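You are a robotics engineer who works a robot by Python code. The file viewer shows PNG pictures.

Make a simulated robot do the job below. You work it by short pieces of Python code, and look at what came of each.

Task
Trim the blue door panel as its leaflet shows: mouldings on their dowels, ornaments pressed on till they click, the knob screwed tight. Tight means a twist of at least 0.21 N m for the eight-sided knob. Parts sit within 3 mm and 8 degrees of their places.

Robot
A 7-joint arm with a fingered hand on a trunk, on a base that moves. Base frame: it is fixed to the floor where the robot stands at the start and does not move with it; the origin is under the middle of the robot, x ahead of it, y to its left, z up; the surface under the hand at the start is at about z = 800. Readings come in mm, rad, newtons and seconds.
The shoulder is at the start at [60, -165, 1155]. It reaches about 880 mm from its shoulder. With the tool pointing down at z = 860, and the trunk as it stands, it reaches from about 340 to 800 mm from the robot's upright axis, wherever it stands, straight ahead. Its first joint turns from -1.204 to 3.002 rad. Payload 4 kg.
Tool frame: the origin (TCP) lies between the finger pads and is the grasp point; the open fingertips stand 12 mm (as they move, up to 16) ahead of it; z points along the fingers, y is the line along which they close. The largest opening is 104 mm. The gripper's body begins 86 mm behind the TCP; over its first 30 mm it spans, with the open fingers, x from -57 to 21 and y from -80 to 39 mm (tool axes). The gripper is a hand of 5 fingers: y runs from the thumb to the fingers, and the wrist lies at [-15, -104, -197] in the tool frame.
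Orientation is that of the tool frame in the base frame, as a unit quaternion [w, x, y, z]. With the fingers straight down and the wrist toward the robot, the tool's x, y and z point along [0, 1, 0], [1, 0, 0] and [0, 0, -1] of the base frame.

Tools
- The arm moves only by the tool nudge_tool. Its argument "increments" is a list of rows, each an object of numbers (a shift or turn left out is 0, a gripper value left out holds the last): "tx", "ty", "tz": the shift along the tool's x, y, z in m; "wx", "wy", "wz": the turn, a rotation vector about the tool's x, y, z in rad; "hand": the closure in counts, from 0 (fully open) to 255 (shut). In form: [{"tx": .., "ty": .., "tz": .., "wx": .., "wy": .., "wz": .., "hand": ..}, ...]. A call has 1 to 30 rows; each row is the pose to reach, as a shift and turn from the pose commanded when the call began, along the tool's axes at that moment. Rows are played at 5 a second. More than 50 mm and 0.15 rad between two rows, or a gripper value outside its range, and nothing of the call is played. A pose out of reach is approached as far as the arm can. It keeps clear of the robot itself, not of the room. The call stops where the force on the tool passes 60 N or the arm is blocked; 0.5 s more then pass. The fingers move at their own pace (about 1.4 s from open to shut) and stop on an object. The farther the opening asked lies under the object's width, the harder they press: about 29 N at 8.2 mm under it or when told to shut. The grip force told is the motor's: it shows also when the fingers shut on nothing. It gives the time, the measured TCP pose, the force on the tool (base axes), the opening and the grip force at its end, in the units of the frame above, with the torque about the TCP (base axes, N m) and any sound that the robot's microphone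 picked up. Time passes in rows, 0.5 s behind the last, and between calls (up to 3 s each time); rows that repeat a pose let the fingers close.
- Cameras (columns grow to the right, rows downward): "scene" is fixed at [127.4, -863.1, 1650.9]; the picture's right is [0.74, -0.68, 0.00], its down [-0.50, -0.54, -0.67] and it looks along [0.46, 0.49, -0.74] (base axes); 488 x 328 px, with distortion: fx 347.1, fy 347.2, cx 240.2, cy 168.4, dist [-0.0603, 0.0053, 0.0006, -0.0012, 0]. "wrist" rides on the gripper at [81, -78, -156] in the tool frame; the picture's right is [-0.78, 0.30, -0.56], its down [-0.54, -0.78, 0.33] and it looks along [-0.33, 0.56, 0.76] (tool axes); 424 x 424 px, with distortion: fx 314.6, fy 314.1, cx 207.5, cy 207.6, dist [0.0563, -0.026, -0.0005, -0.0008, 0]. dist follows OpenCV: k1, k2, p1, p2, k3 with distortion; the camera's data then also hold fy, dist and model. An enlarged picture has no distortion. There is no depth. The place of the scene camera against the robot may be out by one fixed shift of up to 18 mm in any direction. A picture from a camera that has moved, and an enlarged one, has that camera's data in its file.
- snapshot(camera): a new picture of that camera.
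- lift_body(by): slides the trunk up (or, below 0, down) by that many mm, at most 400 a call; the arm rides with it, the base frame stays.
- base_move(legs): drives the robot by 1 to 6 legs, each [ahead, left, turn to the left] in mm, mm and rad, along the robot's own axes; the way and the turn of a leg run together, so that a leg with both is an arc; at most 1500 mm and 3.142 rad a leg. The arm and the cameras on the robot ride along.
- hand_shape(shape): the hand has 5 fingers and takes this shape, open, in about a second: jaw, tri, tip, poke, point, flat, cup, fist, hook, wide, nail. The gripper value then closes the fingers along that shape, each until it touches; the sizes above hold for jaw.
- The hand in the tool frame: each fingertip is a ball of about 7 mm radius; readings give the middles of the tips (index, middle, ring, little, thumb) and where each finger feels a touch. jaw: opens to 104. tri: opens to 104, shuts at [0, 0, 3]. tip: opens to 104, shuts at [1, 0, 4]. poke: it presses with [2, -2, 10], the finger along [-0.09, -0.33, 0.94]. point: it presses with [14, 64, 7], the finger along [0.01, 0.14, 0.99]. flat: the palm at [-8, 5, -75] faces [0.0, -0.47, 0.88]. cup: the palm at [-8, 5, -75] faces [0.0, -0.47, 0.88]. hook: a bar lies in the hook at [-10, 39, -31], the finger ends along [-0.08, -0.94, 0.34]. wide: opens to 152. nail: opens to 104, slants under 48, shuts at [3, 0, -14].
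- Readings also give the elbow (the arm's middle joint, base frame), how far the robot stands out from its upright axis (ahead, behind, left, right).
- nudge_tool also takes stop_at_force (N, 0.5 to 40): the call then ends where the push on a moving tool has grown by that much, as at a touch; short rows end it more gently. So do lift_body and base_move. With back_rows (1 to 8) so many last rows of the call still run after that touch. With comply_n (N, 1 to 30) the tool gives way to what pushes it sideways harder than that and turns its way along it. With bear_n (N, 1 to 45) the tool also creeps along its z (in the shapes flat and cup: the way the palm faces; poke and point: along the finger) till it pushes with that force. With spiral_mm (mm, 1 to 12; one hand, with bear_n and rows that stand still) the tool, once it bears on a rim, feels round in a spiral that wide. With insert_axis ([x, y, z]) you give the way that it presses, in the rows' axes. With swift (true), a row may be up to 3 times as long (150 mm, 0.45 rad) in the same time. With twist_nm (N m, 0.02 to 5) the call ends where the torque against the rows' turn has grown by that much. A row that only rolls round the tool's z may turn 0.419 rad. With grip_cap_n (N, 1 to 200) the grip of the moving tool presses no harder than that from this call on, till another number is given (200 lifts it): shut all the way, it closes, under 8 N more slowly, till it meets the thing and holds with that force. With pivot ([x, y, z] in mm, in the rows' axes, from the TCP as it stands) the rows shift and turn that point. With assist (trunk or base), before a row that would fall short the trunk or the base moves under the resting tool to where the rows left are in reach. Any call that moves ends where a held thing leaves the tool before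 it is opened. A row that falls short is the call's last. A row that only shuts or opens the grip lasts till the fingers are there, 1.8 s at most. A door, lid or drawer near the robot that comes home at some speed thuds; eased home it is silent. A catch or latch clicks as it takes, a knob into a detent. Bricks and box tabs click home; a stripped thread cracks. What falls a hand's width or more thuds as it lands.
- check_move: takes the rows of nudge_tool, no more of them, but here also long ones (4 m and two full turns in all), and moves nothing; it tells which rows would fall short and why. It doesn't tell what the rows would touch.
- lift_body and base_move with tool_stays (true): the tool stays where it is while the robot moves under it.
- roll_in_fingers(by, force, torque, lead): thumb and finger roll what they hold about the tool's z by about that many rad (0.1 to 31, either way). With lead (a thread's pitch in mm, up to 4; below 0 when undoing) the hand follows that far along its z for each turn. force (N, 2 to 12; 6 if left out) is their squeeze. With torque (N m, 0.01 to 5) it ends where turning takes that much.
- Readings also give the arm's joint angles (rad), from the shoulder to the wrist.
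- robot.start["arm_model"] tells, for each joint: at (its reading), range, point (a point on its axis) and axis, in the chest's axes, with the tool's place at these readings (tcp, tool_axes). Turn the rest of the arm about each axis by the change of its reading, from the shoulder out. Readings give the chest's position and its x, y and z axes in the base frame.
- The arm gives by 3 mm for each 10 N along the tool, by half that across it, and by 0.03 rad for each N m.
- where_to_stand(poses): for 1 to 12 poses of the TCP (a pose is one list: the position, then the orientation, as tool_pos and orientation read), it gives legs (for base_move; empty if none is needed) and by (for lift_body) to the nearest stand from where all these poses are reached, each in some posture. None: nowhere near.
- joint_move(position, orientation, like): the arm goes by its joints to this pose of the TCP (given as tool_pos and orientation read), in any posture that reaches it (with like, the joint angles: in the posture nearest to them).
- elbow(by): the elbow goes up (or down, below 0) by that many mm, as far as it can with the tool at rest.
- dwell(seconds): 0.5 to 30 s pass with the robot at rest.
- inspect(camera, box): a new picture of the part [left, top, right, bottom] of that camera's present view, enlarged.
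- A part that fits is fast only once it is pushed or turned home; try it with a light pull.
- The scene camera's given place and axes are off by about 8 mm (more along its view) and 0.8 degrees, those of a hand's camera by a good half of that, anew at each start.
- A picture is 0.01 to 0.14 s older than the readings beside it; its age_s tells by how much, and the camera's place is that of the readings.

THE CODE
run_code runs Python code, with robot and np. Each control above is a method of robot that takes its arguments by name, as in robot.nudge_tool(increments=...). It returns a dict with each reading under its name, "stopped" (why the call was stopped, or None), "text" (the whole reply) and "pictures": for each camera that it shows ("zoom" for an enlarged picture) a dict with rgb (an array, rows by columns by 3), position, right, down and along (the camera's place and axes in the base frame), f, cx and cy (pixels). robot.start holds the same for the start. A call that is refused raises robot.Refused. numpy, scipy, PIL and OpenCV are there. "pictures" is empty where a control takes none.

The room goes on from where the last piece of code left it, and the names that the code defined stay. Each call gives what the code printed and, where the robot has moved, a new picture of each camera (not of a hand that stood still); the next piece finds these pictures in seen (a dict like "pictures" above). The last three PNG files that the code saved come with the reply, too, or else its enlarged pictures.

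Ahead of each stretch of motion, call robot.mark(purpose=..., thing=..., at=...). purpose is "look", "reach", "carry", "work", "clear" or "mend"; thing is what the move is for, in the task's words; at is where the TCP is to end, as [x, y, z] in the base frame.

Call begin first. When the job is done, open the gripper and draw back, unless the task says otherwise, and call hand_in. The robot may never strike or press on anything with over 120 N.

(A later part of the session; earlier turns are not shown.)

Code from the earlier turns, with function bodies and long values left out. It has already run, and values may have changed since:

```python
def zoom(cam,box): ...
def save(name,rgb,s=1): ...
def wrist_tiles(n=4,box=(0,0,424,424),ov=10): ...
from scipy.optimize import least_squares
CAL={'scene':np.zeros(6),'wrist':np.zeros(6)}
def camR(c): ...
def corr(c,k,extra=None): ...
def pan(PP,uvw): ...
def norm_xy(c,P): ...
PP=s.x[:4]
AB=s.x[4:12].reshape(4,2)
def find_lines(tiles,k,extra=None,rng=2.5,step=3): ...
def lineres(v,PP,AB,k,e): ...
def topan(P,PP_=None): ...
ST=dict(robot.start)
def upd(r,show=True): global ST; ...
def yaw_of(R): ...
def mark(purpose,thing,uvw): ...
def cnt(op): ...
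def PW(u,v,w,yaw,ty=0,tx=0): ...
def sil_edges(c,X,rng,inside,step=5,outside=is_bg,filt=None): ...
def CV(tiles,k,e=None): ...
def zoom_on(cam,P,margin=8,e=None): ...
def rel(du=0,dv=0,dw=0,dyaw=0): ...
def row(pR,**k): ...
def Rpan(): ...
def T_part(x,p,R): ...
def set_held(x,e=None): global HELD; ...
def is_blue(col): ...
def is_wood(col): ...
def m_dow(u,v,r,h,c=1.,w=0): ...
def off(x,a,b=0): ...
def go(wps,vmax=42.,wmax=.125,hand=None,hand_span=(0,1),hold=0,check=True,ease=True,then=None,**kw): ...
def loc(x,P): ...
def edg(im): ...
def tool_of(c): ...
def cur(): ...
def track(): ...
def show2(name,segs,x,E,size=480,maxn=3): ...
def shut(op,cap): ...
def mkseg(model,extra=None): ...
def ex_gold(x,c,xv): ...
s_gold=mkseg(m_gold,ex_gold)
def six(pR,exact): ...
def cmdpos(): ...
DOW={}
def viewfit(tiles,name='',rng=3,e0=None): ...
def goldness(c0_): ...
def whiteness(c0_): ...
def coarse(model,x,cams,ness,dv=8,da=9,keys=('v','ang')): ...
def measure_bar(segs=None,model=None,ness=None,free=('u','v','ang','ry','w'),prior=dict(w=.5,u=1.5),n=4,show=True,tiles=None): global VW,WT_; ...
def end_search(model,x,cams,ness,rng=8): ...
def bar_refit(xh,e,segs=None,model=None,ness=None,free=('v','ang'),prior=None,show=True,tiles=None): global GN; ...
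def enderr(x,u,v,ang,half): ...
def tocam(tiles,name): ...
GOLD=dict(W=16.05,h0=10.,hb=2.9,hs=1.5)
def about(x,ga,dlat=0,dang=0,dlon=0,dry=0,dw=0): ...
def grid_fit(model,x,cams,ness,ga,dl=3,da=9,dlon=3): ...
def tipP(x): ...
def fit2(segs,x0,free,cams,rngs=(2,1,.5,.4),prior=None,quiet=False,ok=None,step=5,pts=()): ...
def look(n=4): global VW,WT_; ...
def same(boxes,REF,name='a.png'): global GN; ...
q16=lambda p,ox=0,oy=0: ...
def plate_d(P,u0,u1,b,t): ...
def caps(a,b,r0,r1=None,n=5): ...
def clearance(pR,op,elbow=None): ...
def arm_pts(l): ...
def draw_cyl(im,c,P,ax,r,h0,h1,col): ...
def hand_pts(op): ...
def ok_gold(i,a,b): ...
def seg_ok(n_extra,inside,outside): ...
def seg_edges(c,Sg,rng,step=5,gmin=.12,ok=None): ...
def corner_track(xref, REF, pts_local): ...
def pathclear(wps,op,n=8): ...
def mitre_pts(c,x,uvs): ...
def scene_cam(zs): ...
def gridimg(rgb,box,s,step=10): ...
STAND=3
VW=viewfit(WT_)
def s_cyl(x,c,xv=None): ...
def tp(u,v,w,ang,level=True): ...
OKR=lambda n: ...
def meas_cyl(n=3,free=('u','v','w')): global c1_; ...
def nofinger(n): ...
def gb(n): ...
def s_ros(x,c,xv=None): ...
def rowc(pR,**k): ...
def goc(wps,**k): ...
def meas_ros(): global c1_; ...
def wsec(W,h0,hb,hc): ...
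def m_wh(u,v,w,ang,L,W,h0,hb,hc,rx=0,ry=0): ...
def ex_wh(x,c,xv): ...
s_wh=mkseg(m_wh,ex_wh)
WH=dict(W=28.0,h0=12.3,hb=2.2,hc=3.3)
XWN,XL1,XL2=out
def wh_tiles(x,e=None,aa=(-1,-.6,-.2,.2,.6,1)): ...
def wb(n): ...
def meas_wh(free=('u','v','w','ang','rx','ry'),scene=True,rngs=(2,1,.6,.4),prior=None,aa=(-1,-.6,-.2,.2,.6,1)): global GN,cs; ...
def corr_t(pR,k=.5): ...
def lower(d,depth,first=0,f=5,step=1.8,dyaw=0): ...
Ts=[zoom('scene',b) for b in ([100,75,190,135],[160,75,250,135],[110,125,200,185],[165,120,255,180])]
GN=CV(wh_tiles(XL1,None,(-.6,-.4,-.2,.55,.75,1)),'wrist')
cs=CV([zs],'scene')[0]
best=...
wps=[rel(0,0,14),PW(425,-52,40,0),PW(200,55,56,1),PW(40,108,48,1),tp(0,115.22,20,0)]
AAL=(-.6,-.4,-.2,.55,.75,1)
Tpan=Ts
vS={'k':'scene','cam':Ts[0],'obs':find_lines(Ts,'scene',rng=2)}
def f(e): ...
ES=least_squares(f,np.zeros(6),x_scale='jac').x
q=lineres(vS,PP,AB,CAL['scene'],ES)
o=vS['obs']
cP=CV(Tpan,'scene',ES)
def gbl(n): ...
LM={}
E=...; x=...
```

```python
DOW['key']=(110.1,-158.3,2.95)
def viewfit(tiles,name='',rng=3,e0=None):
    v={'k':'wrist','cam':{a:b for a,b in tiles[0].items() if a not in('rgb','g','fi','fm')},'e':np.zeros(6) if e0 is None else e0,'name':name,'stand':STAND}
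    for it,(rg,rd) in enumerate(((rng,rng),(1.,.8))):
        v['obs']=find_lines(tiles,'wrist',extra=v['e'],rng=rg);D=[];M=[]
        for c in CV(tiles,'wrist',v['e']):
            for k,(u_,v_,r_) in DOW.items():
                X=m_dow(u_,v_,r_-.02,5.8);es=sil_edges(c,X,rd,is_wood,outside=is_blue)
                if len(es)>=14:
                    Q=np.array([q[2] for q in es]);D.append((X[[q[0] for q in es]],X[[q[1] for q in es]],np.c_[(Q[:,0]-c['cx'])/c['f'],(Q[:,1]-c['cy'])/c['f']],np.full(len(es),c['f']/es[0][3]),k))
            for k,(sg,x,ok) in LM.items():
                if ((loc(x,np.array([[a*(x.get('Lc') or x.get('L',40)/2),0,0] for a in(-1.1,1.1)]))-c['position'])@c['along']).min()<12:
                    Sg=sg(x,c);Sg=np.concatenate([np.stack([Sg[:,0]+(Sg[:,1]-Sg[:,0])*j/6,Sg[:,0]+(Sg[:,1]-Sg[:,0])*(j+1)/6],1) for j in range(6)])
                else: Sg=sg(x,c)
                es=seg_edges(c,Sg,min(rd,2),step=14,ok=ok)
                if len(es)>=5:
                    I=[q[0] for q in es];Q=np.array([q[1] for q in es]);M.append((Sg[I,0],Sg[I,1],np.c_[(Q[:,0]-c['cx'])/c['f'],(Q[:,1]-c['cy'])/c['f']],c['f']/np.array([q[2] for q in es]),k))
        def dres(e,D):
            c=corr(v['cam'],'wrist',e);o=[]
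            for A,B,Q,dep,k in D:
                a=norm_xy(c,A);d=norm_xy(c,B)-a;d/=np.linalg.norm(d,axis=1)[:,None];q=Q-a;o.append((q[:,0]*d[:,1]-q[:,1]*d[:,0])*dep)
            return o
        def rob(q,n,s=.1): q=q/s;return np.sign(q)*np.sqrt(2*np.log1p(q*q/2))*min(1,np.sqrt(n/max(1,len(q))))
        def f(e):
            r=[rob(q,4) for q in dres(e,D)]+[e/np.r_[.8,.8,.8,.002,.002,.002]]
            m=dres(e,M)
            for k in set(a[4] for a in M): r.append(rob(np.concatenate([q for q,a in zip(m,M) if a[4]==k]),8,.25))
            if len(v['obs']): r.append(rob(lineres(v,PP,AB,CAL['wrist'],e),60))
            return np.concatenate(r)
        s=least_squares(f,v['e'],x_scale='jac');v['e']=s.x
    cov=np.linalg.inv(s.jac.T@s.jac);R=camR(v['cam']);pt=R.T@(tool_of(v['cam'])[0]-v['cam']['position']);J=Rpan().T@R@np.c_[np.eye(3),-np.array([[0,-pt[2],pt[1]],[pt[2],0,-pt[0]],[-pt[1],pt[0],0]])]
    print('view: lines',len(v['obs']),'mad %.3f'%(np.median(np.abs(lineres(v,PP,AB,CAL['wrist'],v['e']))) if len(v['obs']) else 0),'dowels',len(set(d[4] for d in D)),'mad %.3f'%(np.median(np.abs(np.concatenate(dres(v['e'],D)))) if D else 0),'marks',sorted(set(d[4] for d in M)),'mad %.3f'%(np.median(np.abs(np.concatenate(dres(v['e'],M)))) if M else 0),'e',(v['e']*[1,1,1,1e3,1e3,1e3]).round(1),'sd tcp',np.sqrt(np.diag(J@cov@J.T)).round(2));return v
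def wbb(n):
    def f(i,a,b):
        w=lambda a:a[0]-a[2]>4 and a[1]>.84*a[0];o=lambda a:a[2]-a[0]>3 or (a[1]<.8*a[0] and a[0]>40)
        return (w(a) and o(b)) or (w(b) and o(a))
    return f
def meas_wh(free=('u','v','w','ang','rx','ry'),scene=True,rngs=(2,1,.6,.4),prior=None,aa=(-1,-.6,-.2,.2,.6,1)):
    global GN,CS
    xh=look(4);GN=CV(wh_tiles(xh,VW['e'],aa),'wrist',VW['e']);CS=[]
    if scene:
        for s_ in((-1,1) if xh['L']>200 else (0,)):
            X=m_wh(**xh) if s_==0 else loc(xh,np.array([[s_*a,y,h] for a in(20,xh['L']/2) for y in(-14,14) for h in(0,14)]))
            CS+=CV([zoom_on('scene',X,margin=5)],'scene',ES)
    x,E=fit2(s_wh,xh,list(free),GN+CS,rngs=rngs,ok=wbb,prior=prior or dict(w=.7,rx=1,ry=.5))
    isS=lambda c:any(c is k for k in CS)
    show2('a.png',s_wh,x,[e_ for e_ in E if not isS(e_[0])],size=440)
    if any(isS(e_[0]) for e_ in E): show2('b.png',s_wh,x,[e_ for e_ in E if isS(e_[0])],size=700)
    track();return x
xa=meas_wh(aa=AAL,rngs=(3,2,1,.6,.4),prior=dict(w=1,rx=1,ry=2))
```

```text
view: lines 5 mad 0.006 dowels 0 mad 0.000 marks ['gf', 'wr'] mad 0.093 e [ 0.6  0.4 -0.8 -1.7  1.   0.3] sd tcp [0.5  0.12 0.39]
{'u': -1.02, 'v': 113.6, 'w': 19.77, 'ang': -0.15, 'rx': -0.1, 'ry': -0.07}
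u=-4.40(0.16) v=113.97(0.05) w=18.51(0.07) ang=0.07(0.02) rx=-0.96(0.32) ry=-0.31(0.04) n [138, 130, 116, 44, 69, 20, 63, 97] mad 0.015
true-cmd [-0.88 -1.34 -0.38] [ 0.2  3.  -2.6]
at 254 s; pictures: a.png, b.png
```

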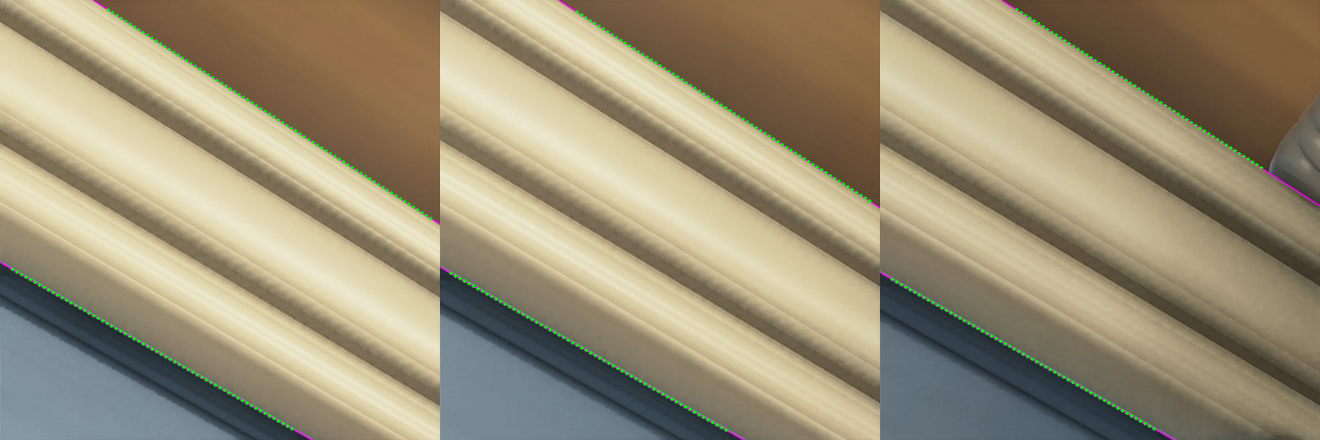

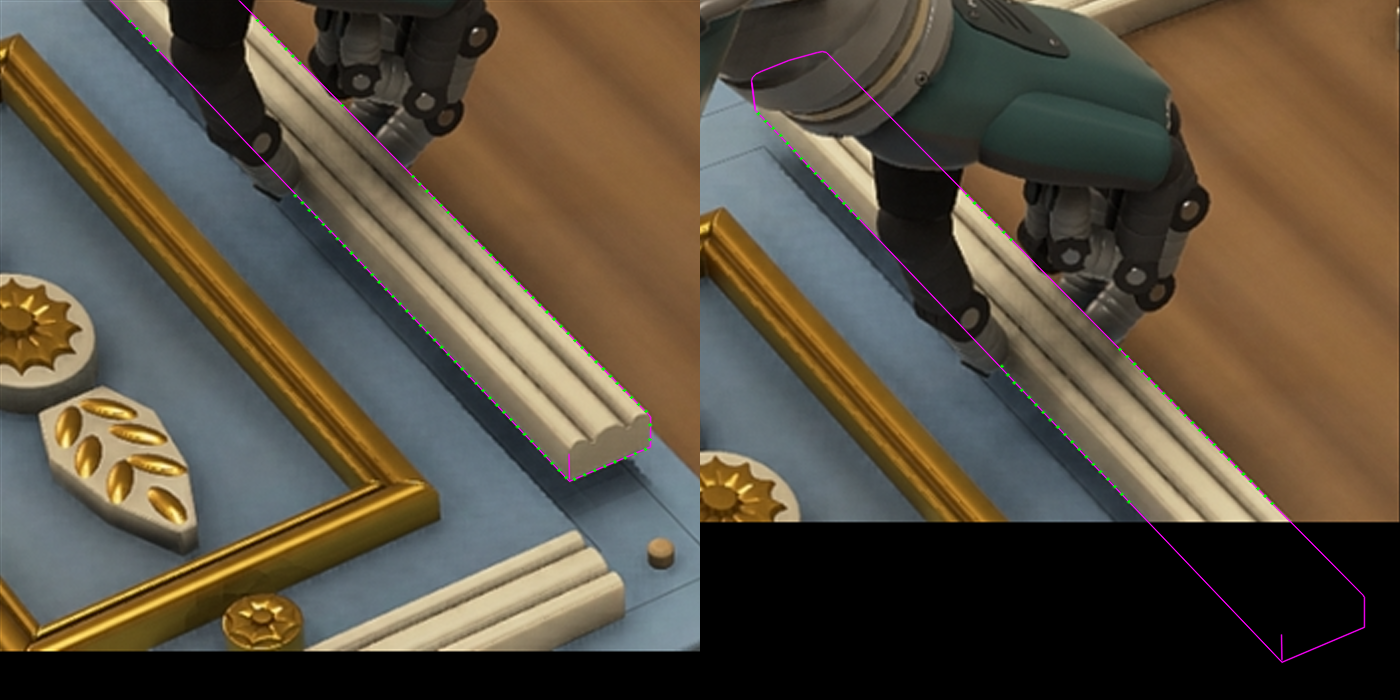

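```python
xa=dict(xa,u=-4.1,w=18.7,v=114.05,rx=-.4,ry=-.3,ang=.03);set_held(xa,VW['e'])
for k in('wl11','wl-11'): DOW.pop(k,None)
T1=corr_t(tp(0,115.22,13,0,False));T2=corr_t(tp(0,115.22,8.5,0,False))
goc([T1,T2,T2],stop_at_force=3)
xa=meas_wh(aa=AAL,rngs=(1.5,1,.6,.4),prior=dict(w=1,rx=.5,ry=1))
```

```text
in hand [ 0.92  2.15 12.56] [ -0.45  -0.47 179.1 ]
t=254.4 pan [  1.14 113.68  19.19] yaw 1.02 tilt [0.49 0.15] F [0.2, 0.0, -1.0] T [-0.02, -0.01, -0.01] w 26.3 g 13.7 stop: None
   > touch: [[8.7, 15.3, 3.7], [-8.8, 14.9, 3.5], -, -, [1.0, -12.8, 2.1]]
   > joints allow a turn about the tool's z of: [2.967, -3.84]
view: lines 54 mad 0.014 dowels 0 mad 0.000 marks ['gf', 'wr'] mad 0.077 e [-0.4  0.2 -0.6 -0.7 -0.9  1.5] sd tcp [0.47 0.11 0.31]
{'u': -0.46, 'v': 114.97, 'w': 6.67, 'ang': 0.04, 'rx': -0.34, 'ry': 0.09}
u=1.02(0.24) v=114.68(0.06) w=6.93(0.09) ang=0.01(0.03) rx=-1.80(0.35) ry=-0.14(0.06) n [138, 131, 112, 14, 8, 61, 98] mad 0.025
true-cmd [-0.76 -0.83 -1.9 ] [-5.7  1.8  0.7]
at 254 s; pictures: scene, wrist, a.png, b.png
```

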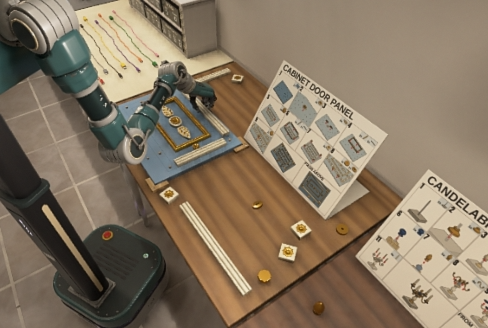

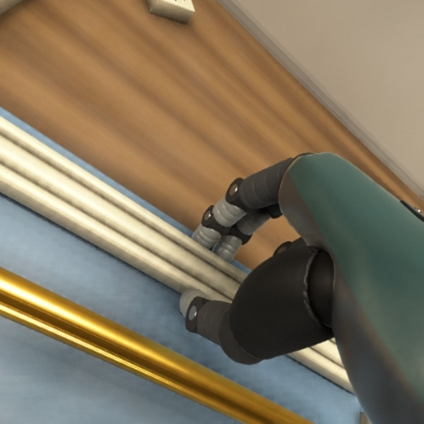

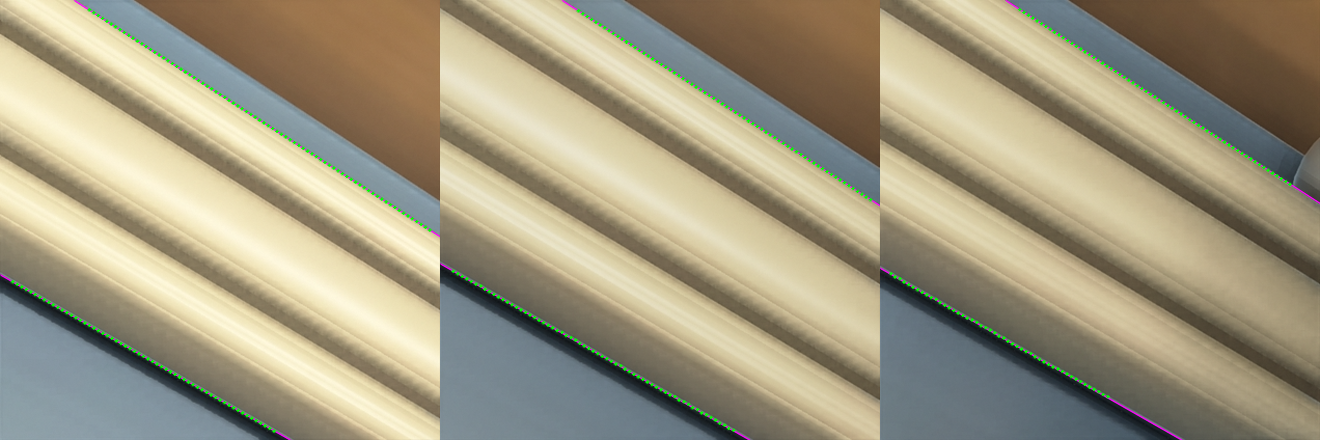

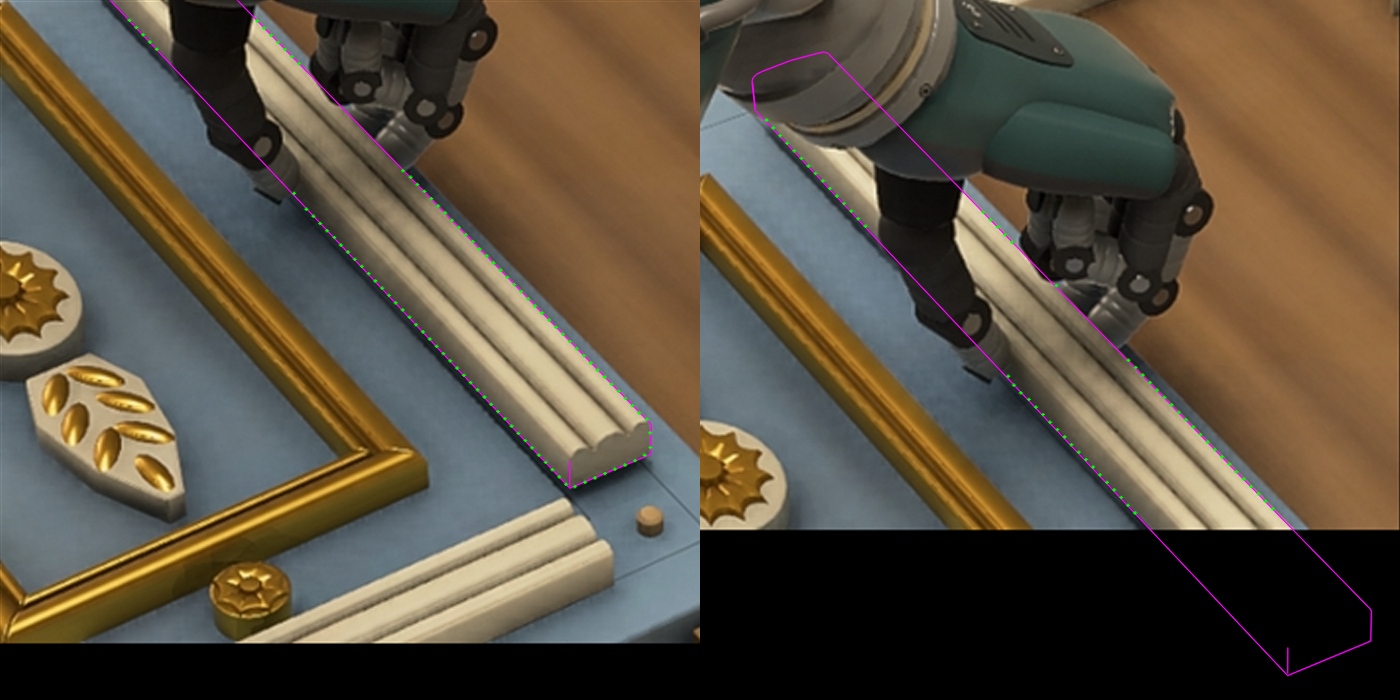

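```python
xa=dict(xa,u=.6,v=114.8,w=6.8,rx=-.5,ry=0);set_held(xa,VW['e'])
lower((-.5,.2),7.6,first=0,f=5,step=1.6)
xa=meas_wh(aa=AAL,rngs=(1.5,1,.6,.4),prior=dict(w=1,rx=.5,ry=1))
```

```text
in hand [-0.14  1.96 12.42] [ -0.61  -0.56 179.06]
t=255.9 pan [  0.99 114.16  13.67] yaw 0.97 tilt [0.59 0.24] F [0.1, 0.6, 0.5] T [-0.01, 0.03, -0.05] w 26.2 g 13.9 stop: None
   > touch: [[9.3, 15.4, 4.7], [-8.6, 14.8, 3.2], -, -, [0.5, -12.9, 1.9]]
   > joints allow a turn about the tool's z of: [2.967, -3.84]
view: lines 0 mad 0.000 dowels 0 mad 0.000 marks ['gf'] mad 0.024 e [-0.1  0.3 -0.3 -0.5 -0.2 -0.1] sd tcp [0.87 0.13 0.73]
{'u': 0.98, 'v': 115.62, 'w': 1.27, 'ang': 0.02, 'rx': -0.41, 'ry': 0.03}
u=-1.54(0.54) v=115.98(0.11) w=0.15(0.18) ang=0.26(0.08) rx=-0.18(0.38) ry=0.70(0.15) n [137, 129, 105, 60, 94] mad 0.052
true-cmd [-0.38 -0.24 -0.18] [-4.4  2.2  1.3]
at 256 s; pictures: scene, wrist, a.png, b.png
```

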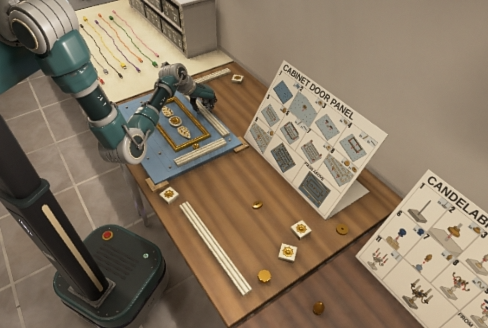

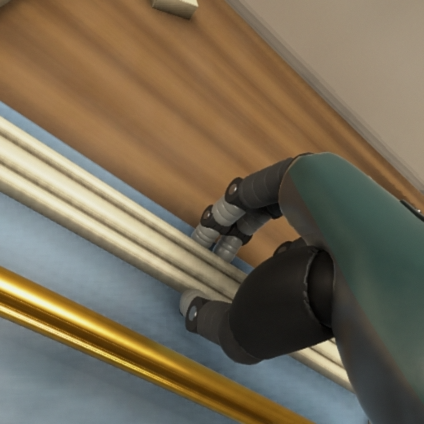

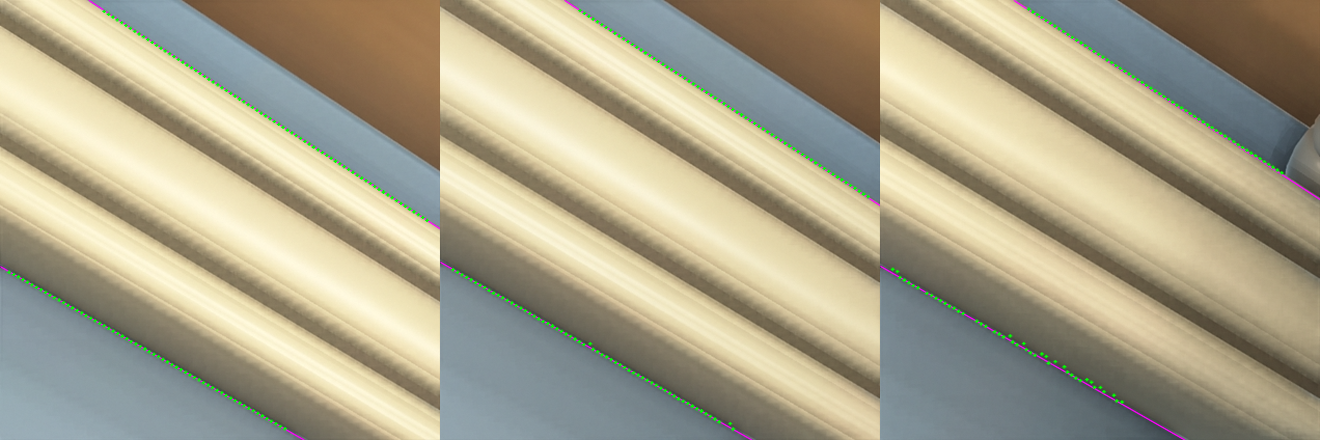

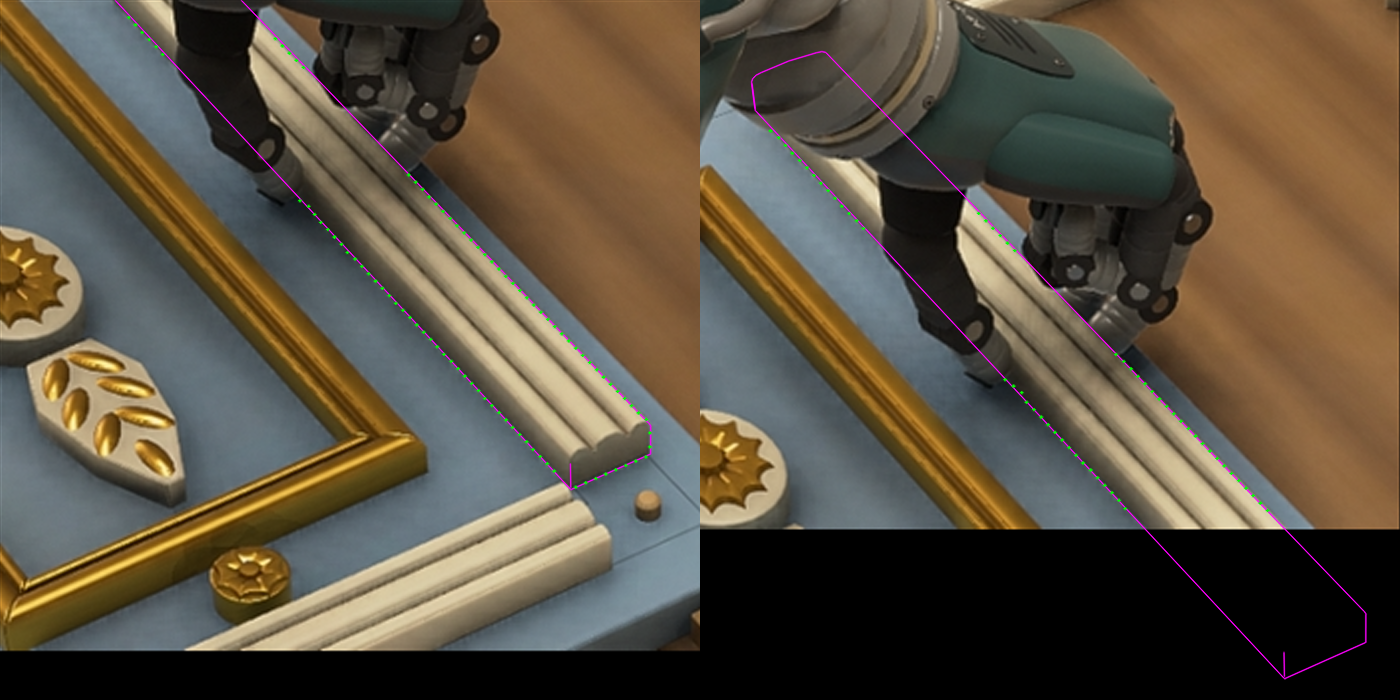

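```python
mark('work','white moulding',[1,114,12])
upd(robot.nudge_tool(increments=[row(rel(0,0,-1.3))],stop_at_force=4))
mark('clear','white moulding',[1,114,40])
upd(robot.nudge_tool(increments=[row(rel(0,0,1),hand=cnt(37)),row(rel(0,0,2),hand=cnt(37))]))
U,V=off(XL2,13);Y=XL2['ang']
wps=[rel(0,0,14),PW(15,108,46,1),PW(280,-10,58,1),PW(U,V,24,Y)]
go(wps+[PW(U,V,-6,Y)],check='only')
mark('reach','white moulding',[U,V,-6])
go(wps,hand=cnt(42),hand_span=(.4,1),hold=1);print(ST['joint angles'],topan(np.array(ST['elbow'])),ST['fingertips'])
WT_=wrist_tiles(3);c18=CV(WT_,'wrist')
def wbr(n):
    def f(i,a,b):
        w=lambda a:a[0]-a[2]>4 and a[1]>.8*a[0];o=lambda a:a[1]<.8*a[0] and a[0]>40
        return (w(a) and o(b)) or (w(b) and o(a))
    return f
x,E=fit2(s_wh,XL2,['v','w','ang'],c18,rngs=(4,2,1,.5),prior=dict(w=1));show2('a.png',s_wh,x,E)
Ts=[zoom('scene',b) for b in ([100,75,190,135],[160,75,250,135],[110,125,200,185],[165,120,255,180])];cP=CV(Ts,'scene',ES)
xf,E=fit2(s_wh,dict(u=0,v=115.22,w=0,ang=0,L=327.8,rx=0,ry=0,**WH),['u','v','ang','L'],cP,rngs=(2,1,.6),ok=wbb);show2('b.png',s_wh,xf,E,size=600,maxn=2)
```

```text
t=256.5 pan [  1.   114.59  13.56] yaw 0.95 tilt [0.61 0.25] F [-2.3, 1.8, 0.3] T [-0.01, 0.03, 0.0] w 26.1 g 14.0 stop: None
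   > touch: [[8.8, 14.3, 3.9], [-8.9, 14.2, 3.5], -, -, [1.3, -12.9, 2.1]]
   > joints allow a turn about the tool's z of: [2.967, -3.84]
t=258.2 pan [  1.8  113.2   14.25] yaw 0.92 tilt [0.54 0.17] F [-0.2, 0.3, 0.1] T [-0.03, -0.03, -0.02] w 37.6 g 0.1 stop: None
   > joints allow a turn about the tool's z of: [2.967, -3.84]
17 every row is in reach
t=262.6 pan [ 509.04 -142.46   20.77] yaw 0.98 tilt [ 0.02 -0.05] F [0.1, -0.3, 0.4] T [-0.01, -0.02, 0.02] w 42.3 g 0.0 stop: None
   > joints allow a turn about the tool's z of: [4.887, -2.967]
[-1.049, 0.223, 0.929, 1.682, 1.414, -0.642, -0.745] [ 383.185 -506.357  348.783] [[9.2, 27.5, 4.3], [-9.0, 27.7, 3.7], [-25.1, -6.9, -55.1], [-36.0, -7.7, -62.0], [-0.3, -28.0, 3.0]]
v=-140.36(0.03) w=-18.17(0.07) ang=0.79(0.01) n [173, 59, 11, 49, 56] mad 0.075
u=0.59(0.09) v=115.53(0.02) ang=0.01(0.01) L=327.93(0.17) n [26, 137, 52] mad 0.072
at 263 s; pictures: scene, wrist, a.png, b.png
```

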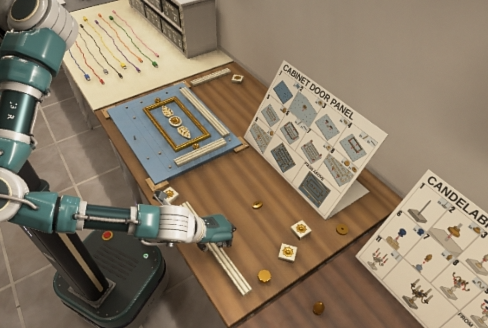

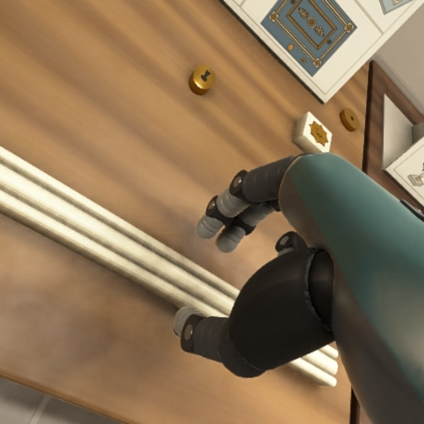

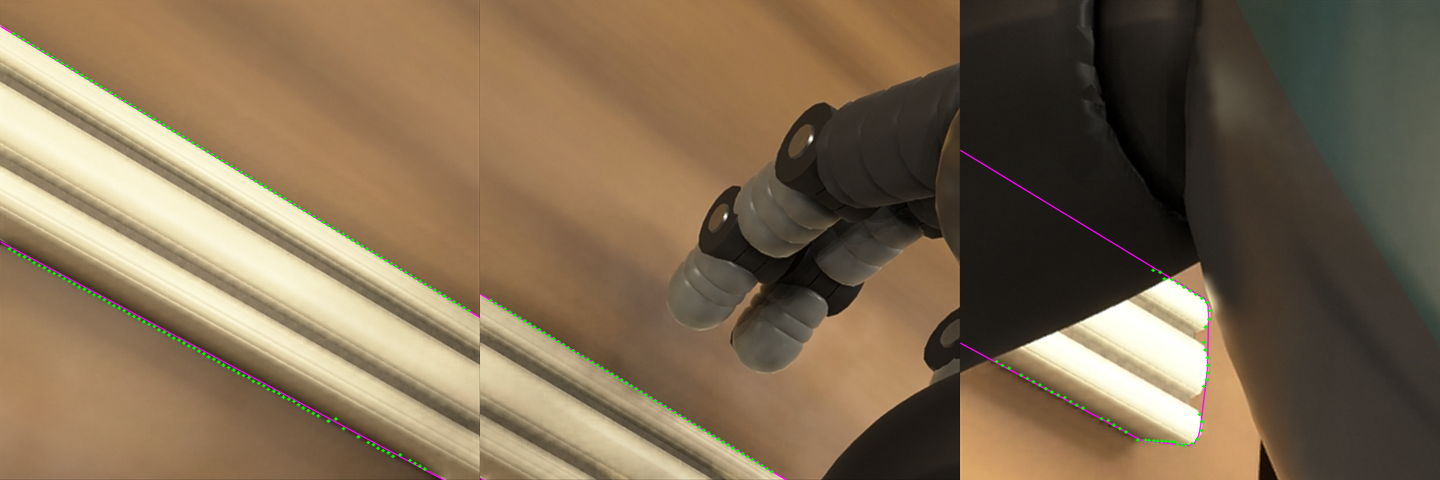

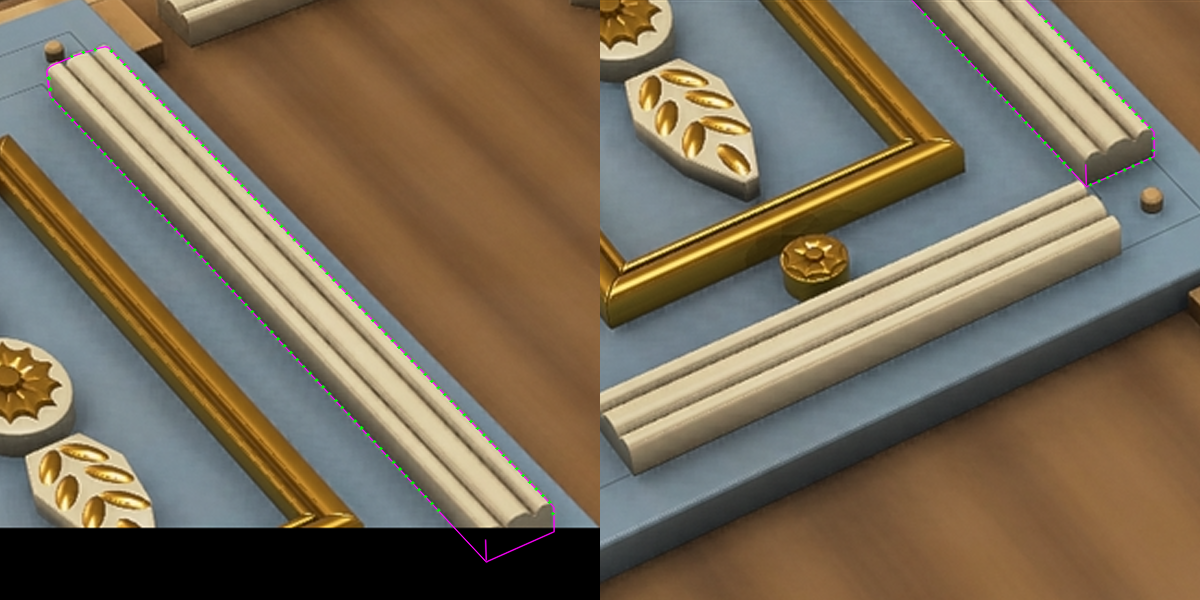

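```python
LM['wf']=(s_wh,xf,wb)
XL2.update(v=-141.4,ang=.8);U,V=off(XL2,13);Y=XL2['ang']
goc([PW(U,V,w_,Y) for w_ in (16,9,3,-1,-3.5,-5,-5)],stop_at_force=2.5)
shut(16,14);print(ST['fingertips'])
p,R=cur();x0=T_part(XL2,p+R@np.array([12.,1,12.]),Rpan());x0.update(rx=0,ry=0,ang=yaw_of(R)-.5)
GN=CV(wh_tiles(x0,None,(-.5,-.3,-.1,.6,.8,1)),'wrist')
best=None
for da in (-1,0,1):
    x,E=fit2(s_wh,dict(x0,ang=x0['ang']+da),['v','w','ang'],GN,rngs=(2.5,1.5,.8,.4),prior=dict(w=.5));m=sum(len(e_[1]) for e_ in E)
show2('a.png',s_wh,x,E)
zs=zoom_on('scene',m_wh(**XL2),margin=4);cs=CV([zs],'scene',ES)[0]
x2,E=fit2(s_wh,dict(XL2,v=-143),['u','v','ang'],[cs],rngs=(3,2,1,.6),ok=wbr);show2('b.png',s_wh,x2,E,size=800)
print((R.T@(pan(PP,[x['u'],x['v'],x['w']])-p)).round(2))
```

```text
t=264.6 pan [ 508.6  -141.71   -6.2 ] yaw 0.97 tilt [ 0.04 -0.01] F [-1.6, 0.0, -0.2] T [-0.04, 0.0, 0.0] w 42.3 g 0.1 stop: None
   > joints allow a turn about the tool's z of: [4.712, -2.793]
t=266.1 pan [ 508.52 -142.24   -5.87] yaw 0.97 tilt [ 0.02 -0.01] F [-0.6, -0.3, -0.4] T [0.02, -0.02, -0.01] w 25.5 g 14.1 stop: None
   > mean force: [-0.07, -0.05, 0.19]
   > touch: [[8.3, 14.9, 4.1], [-8.4, 13.6, 3.7], -, -, [-0.2, -12.9, 2.4]]
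   > joints allow a turn about the tool's z of: [4.712, -2.793]
[[8.3, 18.5, 3.7], [-9.3, 18.8, 4.7], [-24.4, -7.0, -62.8], [-36.1, -8.7, -68.0], [0.7, -19.3, 1.7]]
v=-141.27(0.04) w=-17.25(0.09) ang=0.09(0.01) n [136, 130, 126, 38, 66, 38] mad 0.047
v=-141.27(0.04) w=-17.26(0.09) ang=0.09(0.01) n [136, 129, 126, 37, 66, 37] mad 0.047
v=-141.26(0.04) w=-17.27(0.09) ang=0.09(0.01) n [136, 129, 126, 37, 66, 37] mad 0.047
u=496.52(0.09) v=-142.29(0.02) ang=-0.03(0.01) n [75] mad 0.042
[12.    1.18 11.4 ]
at 266 s; pictures: scene, wrist, a.png, b.png
```

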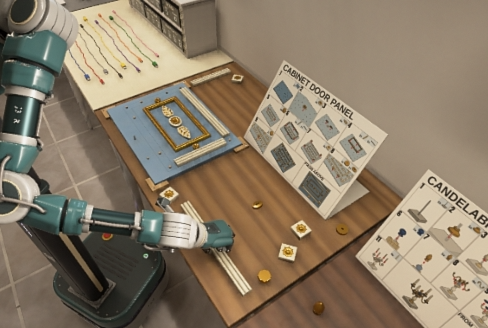

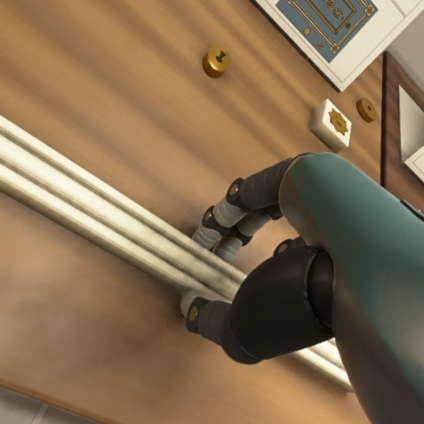

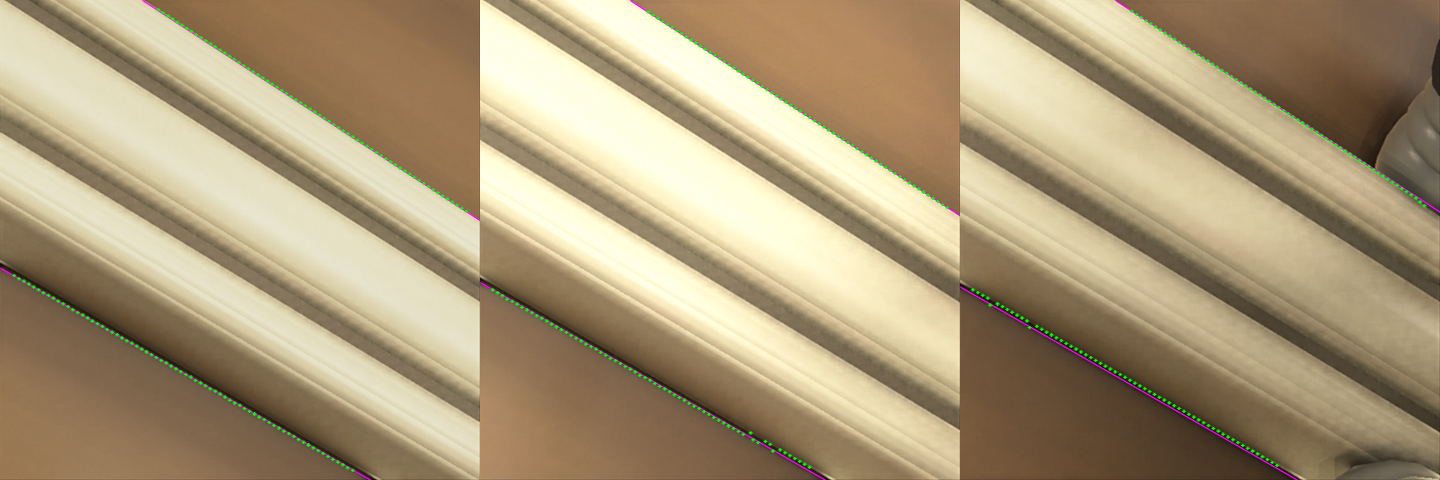

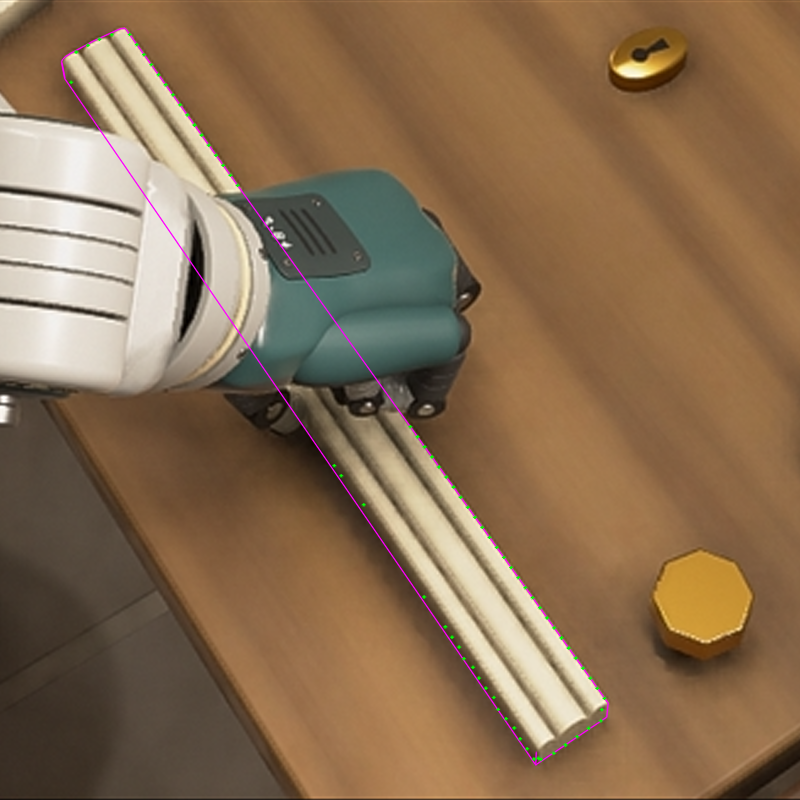

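```python
x=dict(x,w=x['w']-.4,v=x['v']+.2);set_held(x)
wps=[rel(0,0,16),PW(500,-136,46,1),PW(300,-80,58,1),PW(130,-75,56,1),PW(35,-105,48,1),tp(0,-115.22,22,0)]
go(wps+[tp(0,-115.22,0,0)],check='only')
mark('carry','white moulding',[13,-115.2,13])
go(wps,hold=1);print(ST['joint angles'],topan(np.array(ST['elbow'])))
xa=meas_wh(aa=(-.5,-.3,-.1,.6,.8,1),rngs=(4,2,1,.6,.4),prior=dict(w=1,rx=1,ry=2))
```

```text
in hand [11.99  1.38 11.8 ] [  0.01  -0.02 179.12]
16 every row is in reach
t=270.7 pan [  12.78 -115.93   30.46] yaw 0.95 tilt [-0.03 -0.12] F [0.7, 0.2, -0.8] T [-0.01, 0.01, -0.02] w 25.0 g 14.3 stop: None
   > touch: [[8.0, 14.5, 4.2], [-9.1, 15.0, 4.2], -, -, [-1.5, -13.1, 2.1]]
   > joints allow a turn about the tool's z of: [0.524, -5.76]
[-0.485, 0.227, -0.438, 2.185, -0.562, -1.3, 1.03] [ 295.582 -397.247  221.683]
view: lines 52 mad 0.010 dowels 1 mad 0.103 marks ['gf', 'gl', 'gn', 'wf'] mad 0.111 e [-0.7  0.4 -0.8  1.5 -2.2  1.2] sd tcp [0.13 0.03 0.09]
{'u': -0.29, 'v': -115.68, 'w': 18.61, 'ang': 0.11, 'rx': -0.09, 'ry': 0.1}
u=-0.94(0.43) v=-115.59(0.07) w=16.90(0.14) ang=1.75(0.04) rx=0.59(0.57) ry=-1.39(0.11) n [140, 132, 99, 6, 33, 29, 26, 84] mad 0.009
true-cmd [-0.12 -0.13 -3.65] [-1.8  1.5  1.9]
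at 271 s; pictures: scene, wrist, a.png, b.png
```

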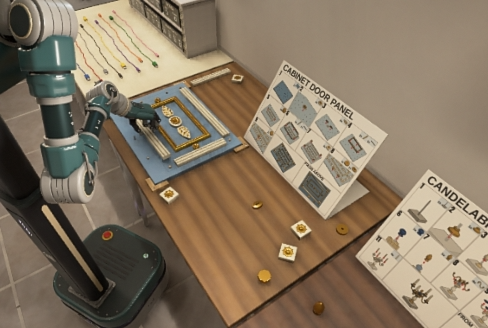

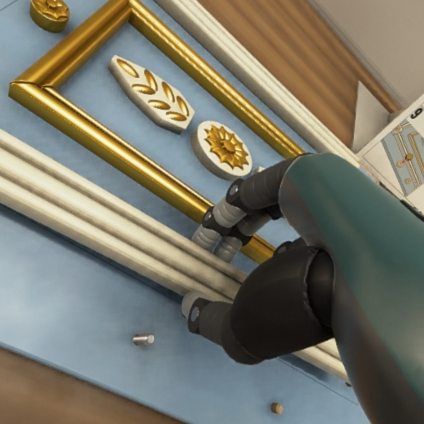

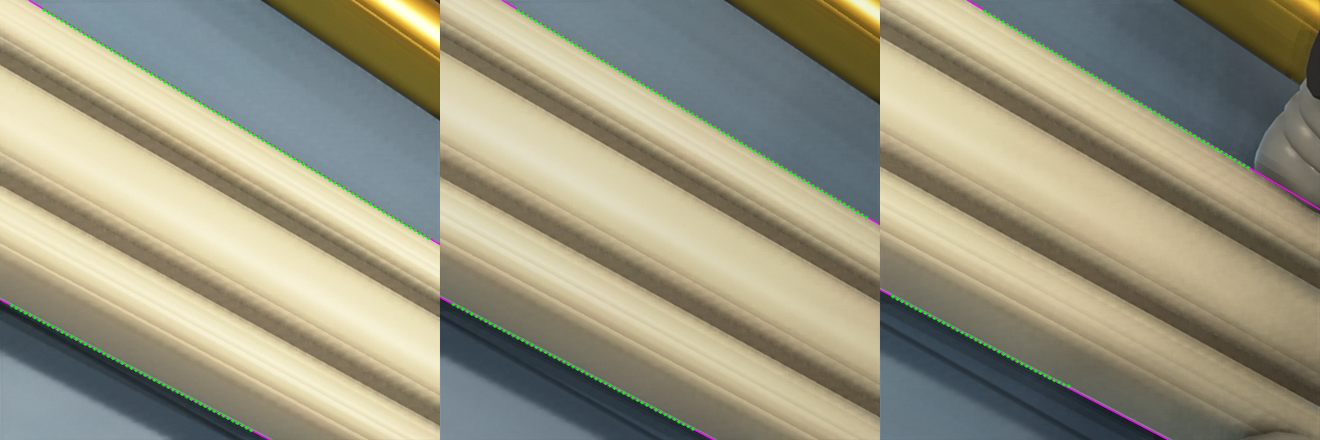

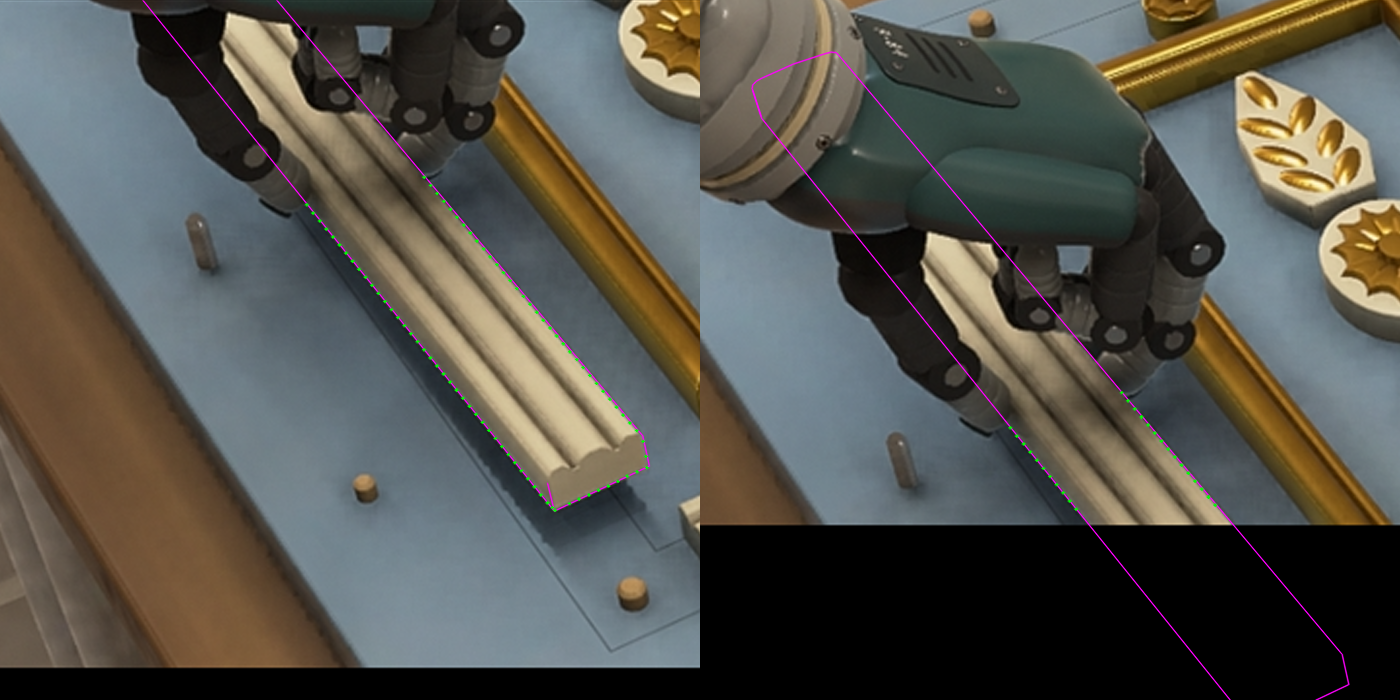

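```python
e=VW['e'];zA=zoom('wrist',[108,304,179,375]);zB=zoom('wrist',[240,353,311,424]);zC=zoom('wrist',[295,335,366,406])
save('a.png',np.hstack([zA['rgb'],zB['rgb'],zC['rgb']]))
cA,cB=CV([zA,zB],'wrist',e);cS=CV([zoom_on('scene',m_dow(0,-158.3,3,21),margin=5),zoom_on('scene',m_dow(110,-158.3,3,6),margin=5)],'scene',ES)
sd=mkseg(lambda u,v,r,h,c:m_dow(u,v,r,h,c))
xs_,E=fit2(sd,dict(u=0,v=-158.3,r=2.9,h=20.5,c=1.),['u','v','r','h'],[cA,cS[0]],rngs=(2,1,.6,.4),step=3);show2('b.png',sd,xs_,E)
xk_,E=fit2(sd,dict(u=110,v=-158.3,r=2.9,h=5.8,c=1.),['u','v','r','h'],[cB,cS[1]],rngs=(2,1,.6,.4),step=3);show2('c.png',sd,xk_,E)
```

```text
u=0.20(0.05) v=-158.38(0.03) r=2.99(0.02) h=21.02(0.24) n [61, 16] mad 0.038
u=109.97(0.07) v=-158.41(0.03) r=2.95(0.03) h=6.08(0.12) n [51, 4] mad 0.016
at 271 s; pictures: a.png, b.png, c.png
```

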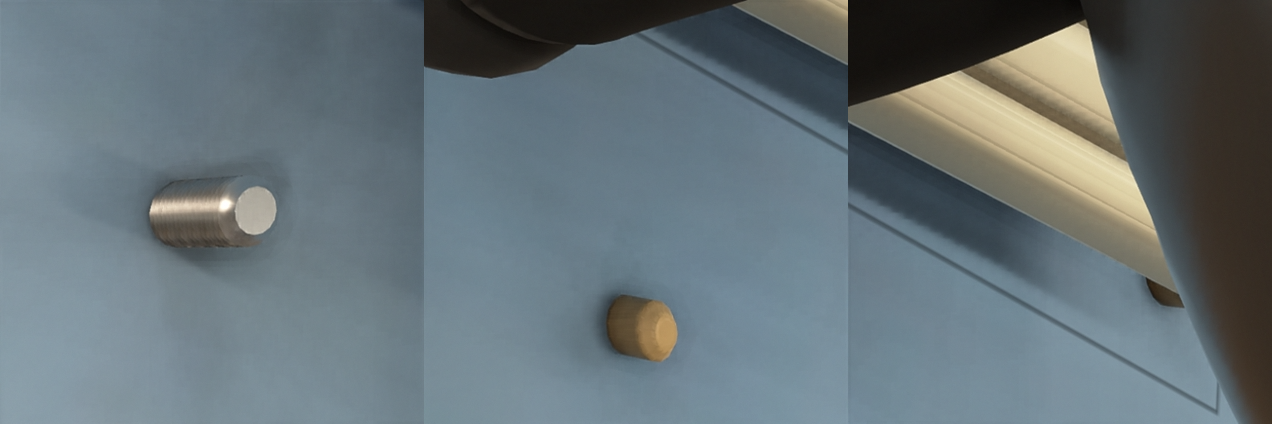

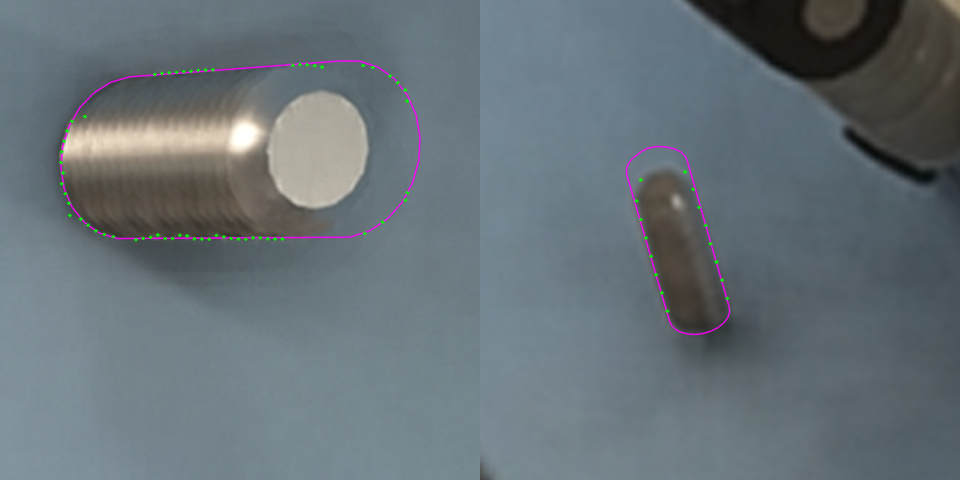

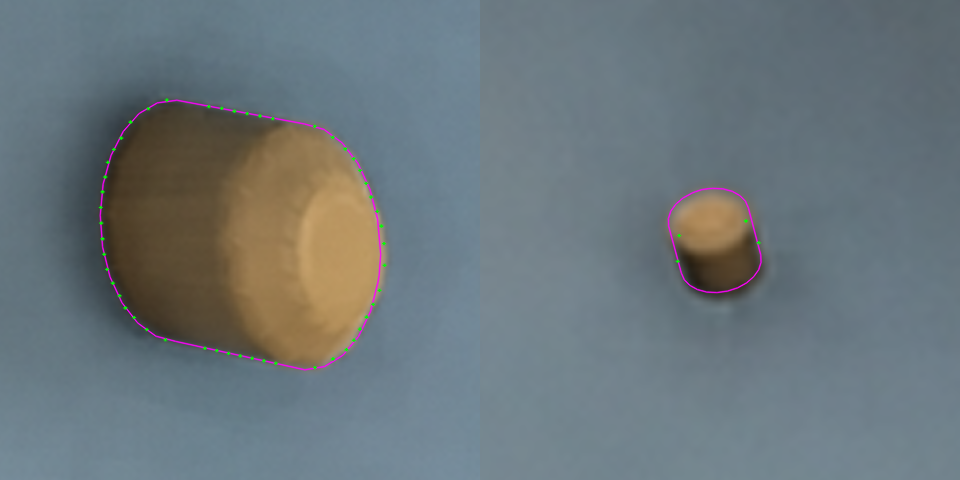

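```python
DOW['key']=(110,-158.4,2.97)
for k in('wl1-1','wl-1-1'): DOW.pop(k,None)
xa=dict(xa,rx=.2);set_held(xa,VW['e'])
T1=corr_t(tp(0,-115.22,14,0,False),.4);T2=corr_t(tp(0,-115.22,9,0,False),.4)
goc([T1,T2,T2],stop_at_force=3)
AAL=(-.5,-.3,-.1,.6,.8,1)
xa=meas_wh(aa=AAL,rngs=(2,1,.6,.4),prior=dict(w=1,rx=.5,ry=1))
```

```text
in hand [12.64  1.48 13.51] [   0.3    -1.51 -179.24]
t=271.7 pan [  11.52 -117.01   22.14] yaw -0.79 tilt [ 1.8  -0.42] F [-0.2, 0.5, -0.1] T [-0.02, 0.03, 0.03] w 24.9 g 14.0 stop: None
   > touch: [[8.8, 14.1, 4.2], [-9.2, 14.8, 4.1], -, -, [-0.8, -12.8, 2.1]]
   > joints allow a turn about the tool's z of: [0.524, -5.76]
view: lines 3 mad 0.012 dowels 1 mad 0.041 marks ['gf', 'gl', 'gn', 'wf'] mad 0.084 e [-0.1  1.4  0.3 -0.8  0.   0.5] sd tcp [0.12 0.07 0.1 ]
{'u': -0.71, 'v': -116.48, 'w': 8.22, 'ang': -0.08, 'rx': -0.13, 'ry': 0.3}
u=0.07(0.37) v=-116.46(0.05) w=7.97(0.12) ang=-0.15(0.04) rx=0.09(0.40) ry=0.05(0.10) n [140, 132, 102, 23, 86] mad 0.008
true-cmd [-0.71 -1.24 -1.84] [-1.8  5.1 -1.5]
at 272 s; pictures: scene, wrist, a.png, b.png
```

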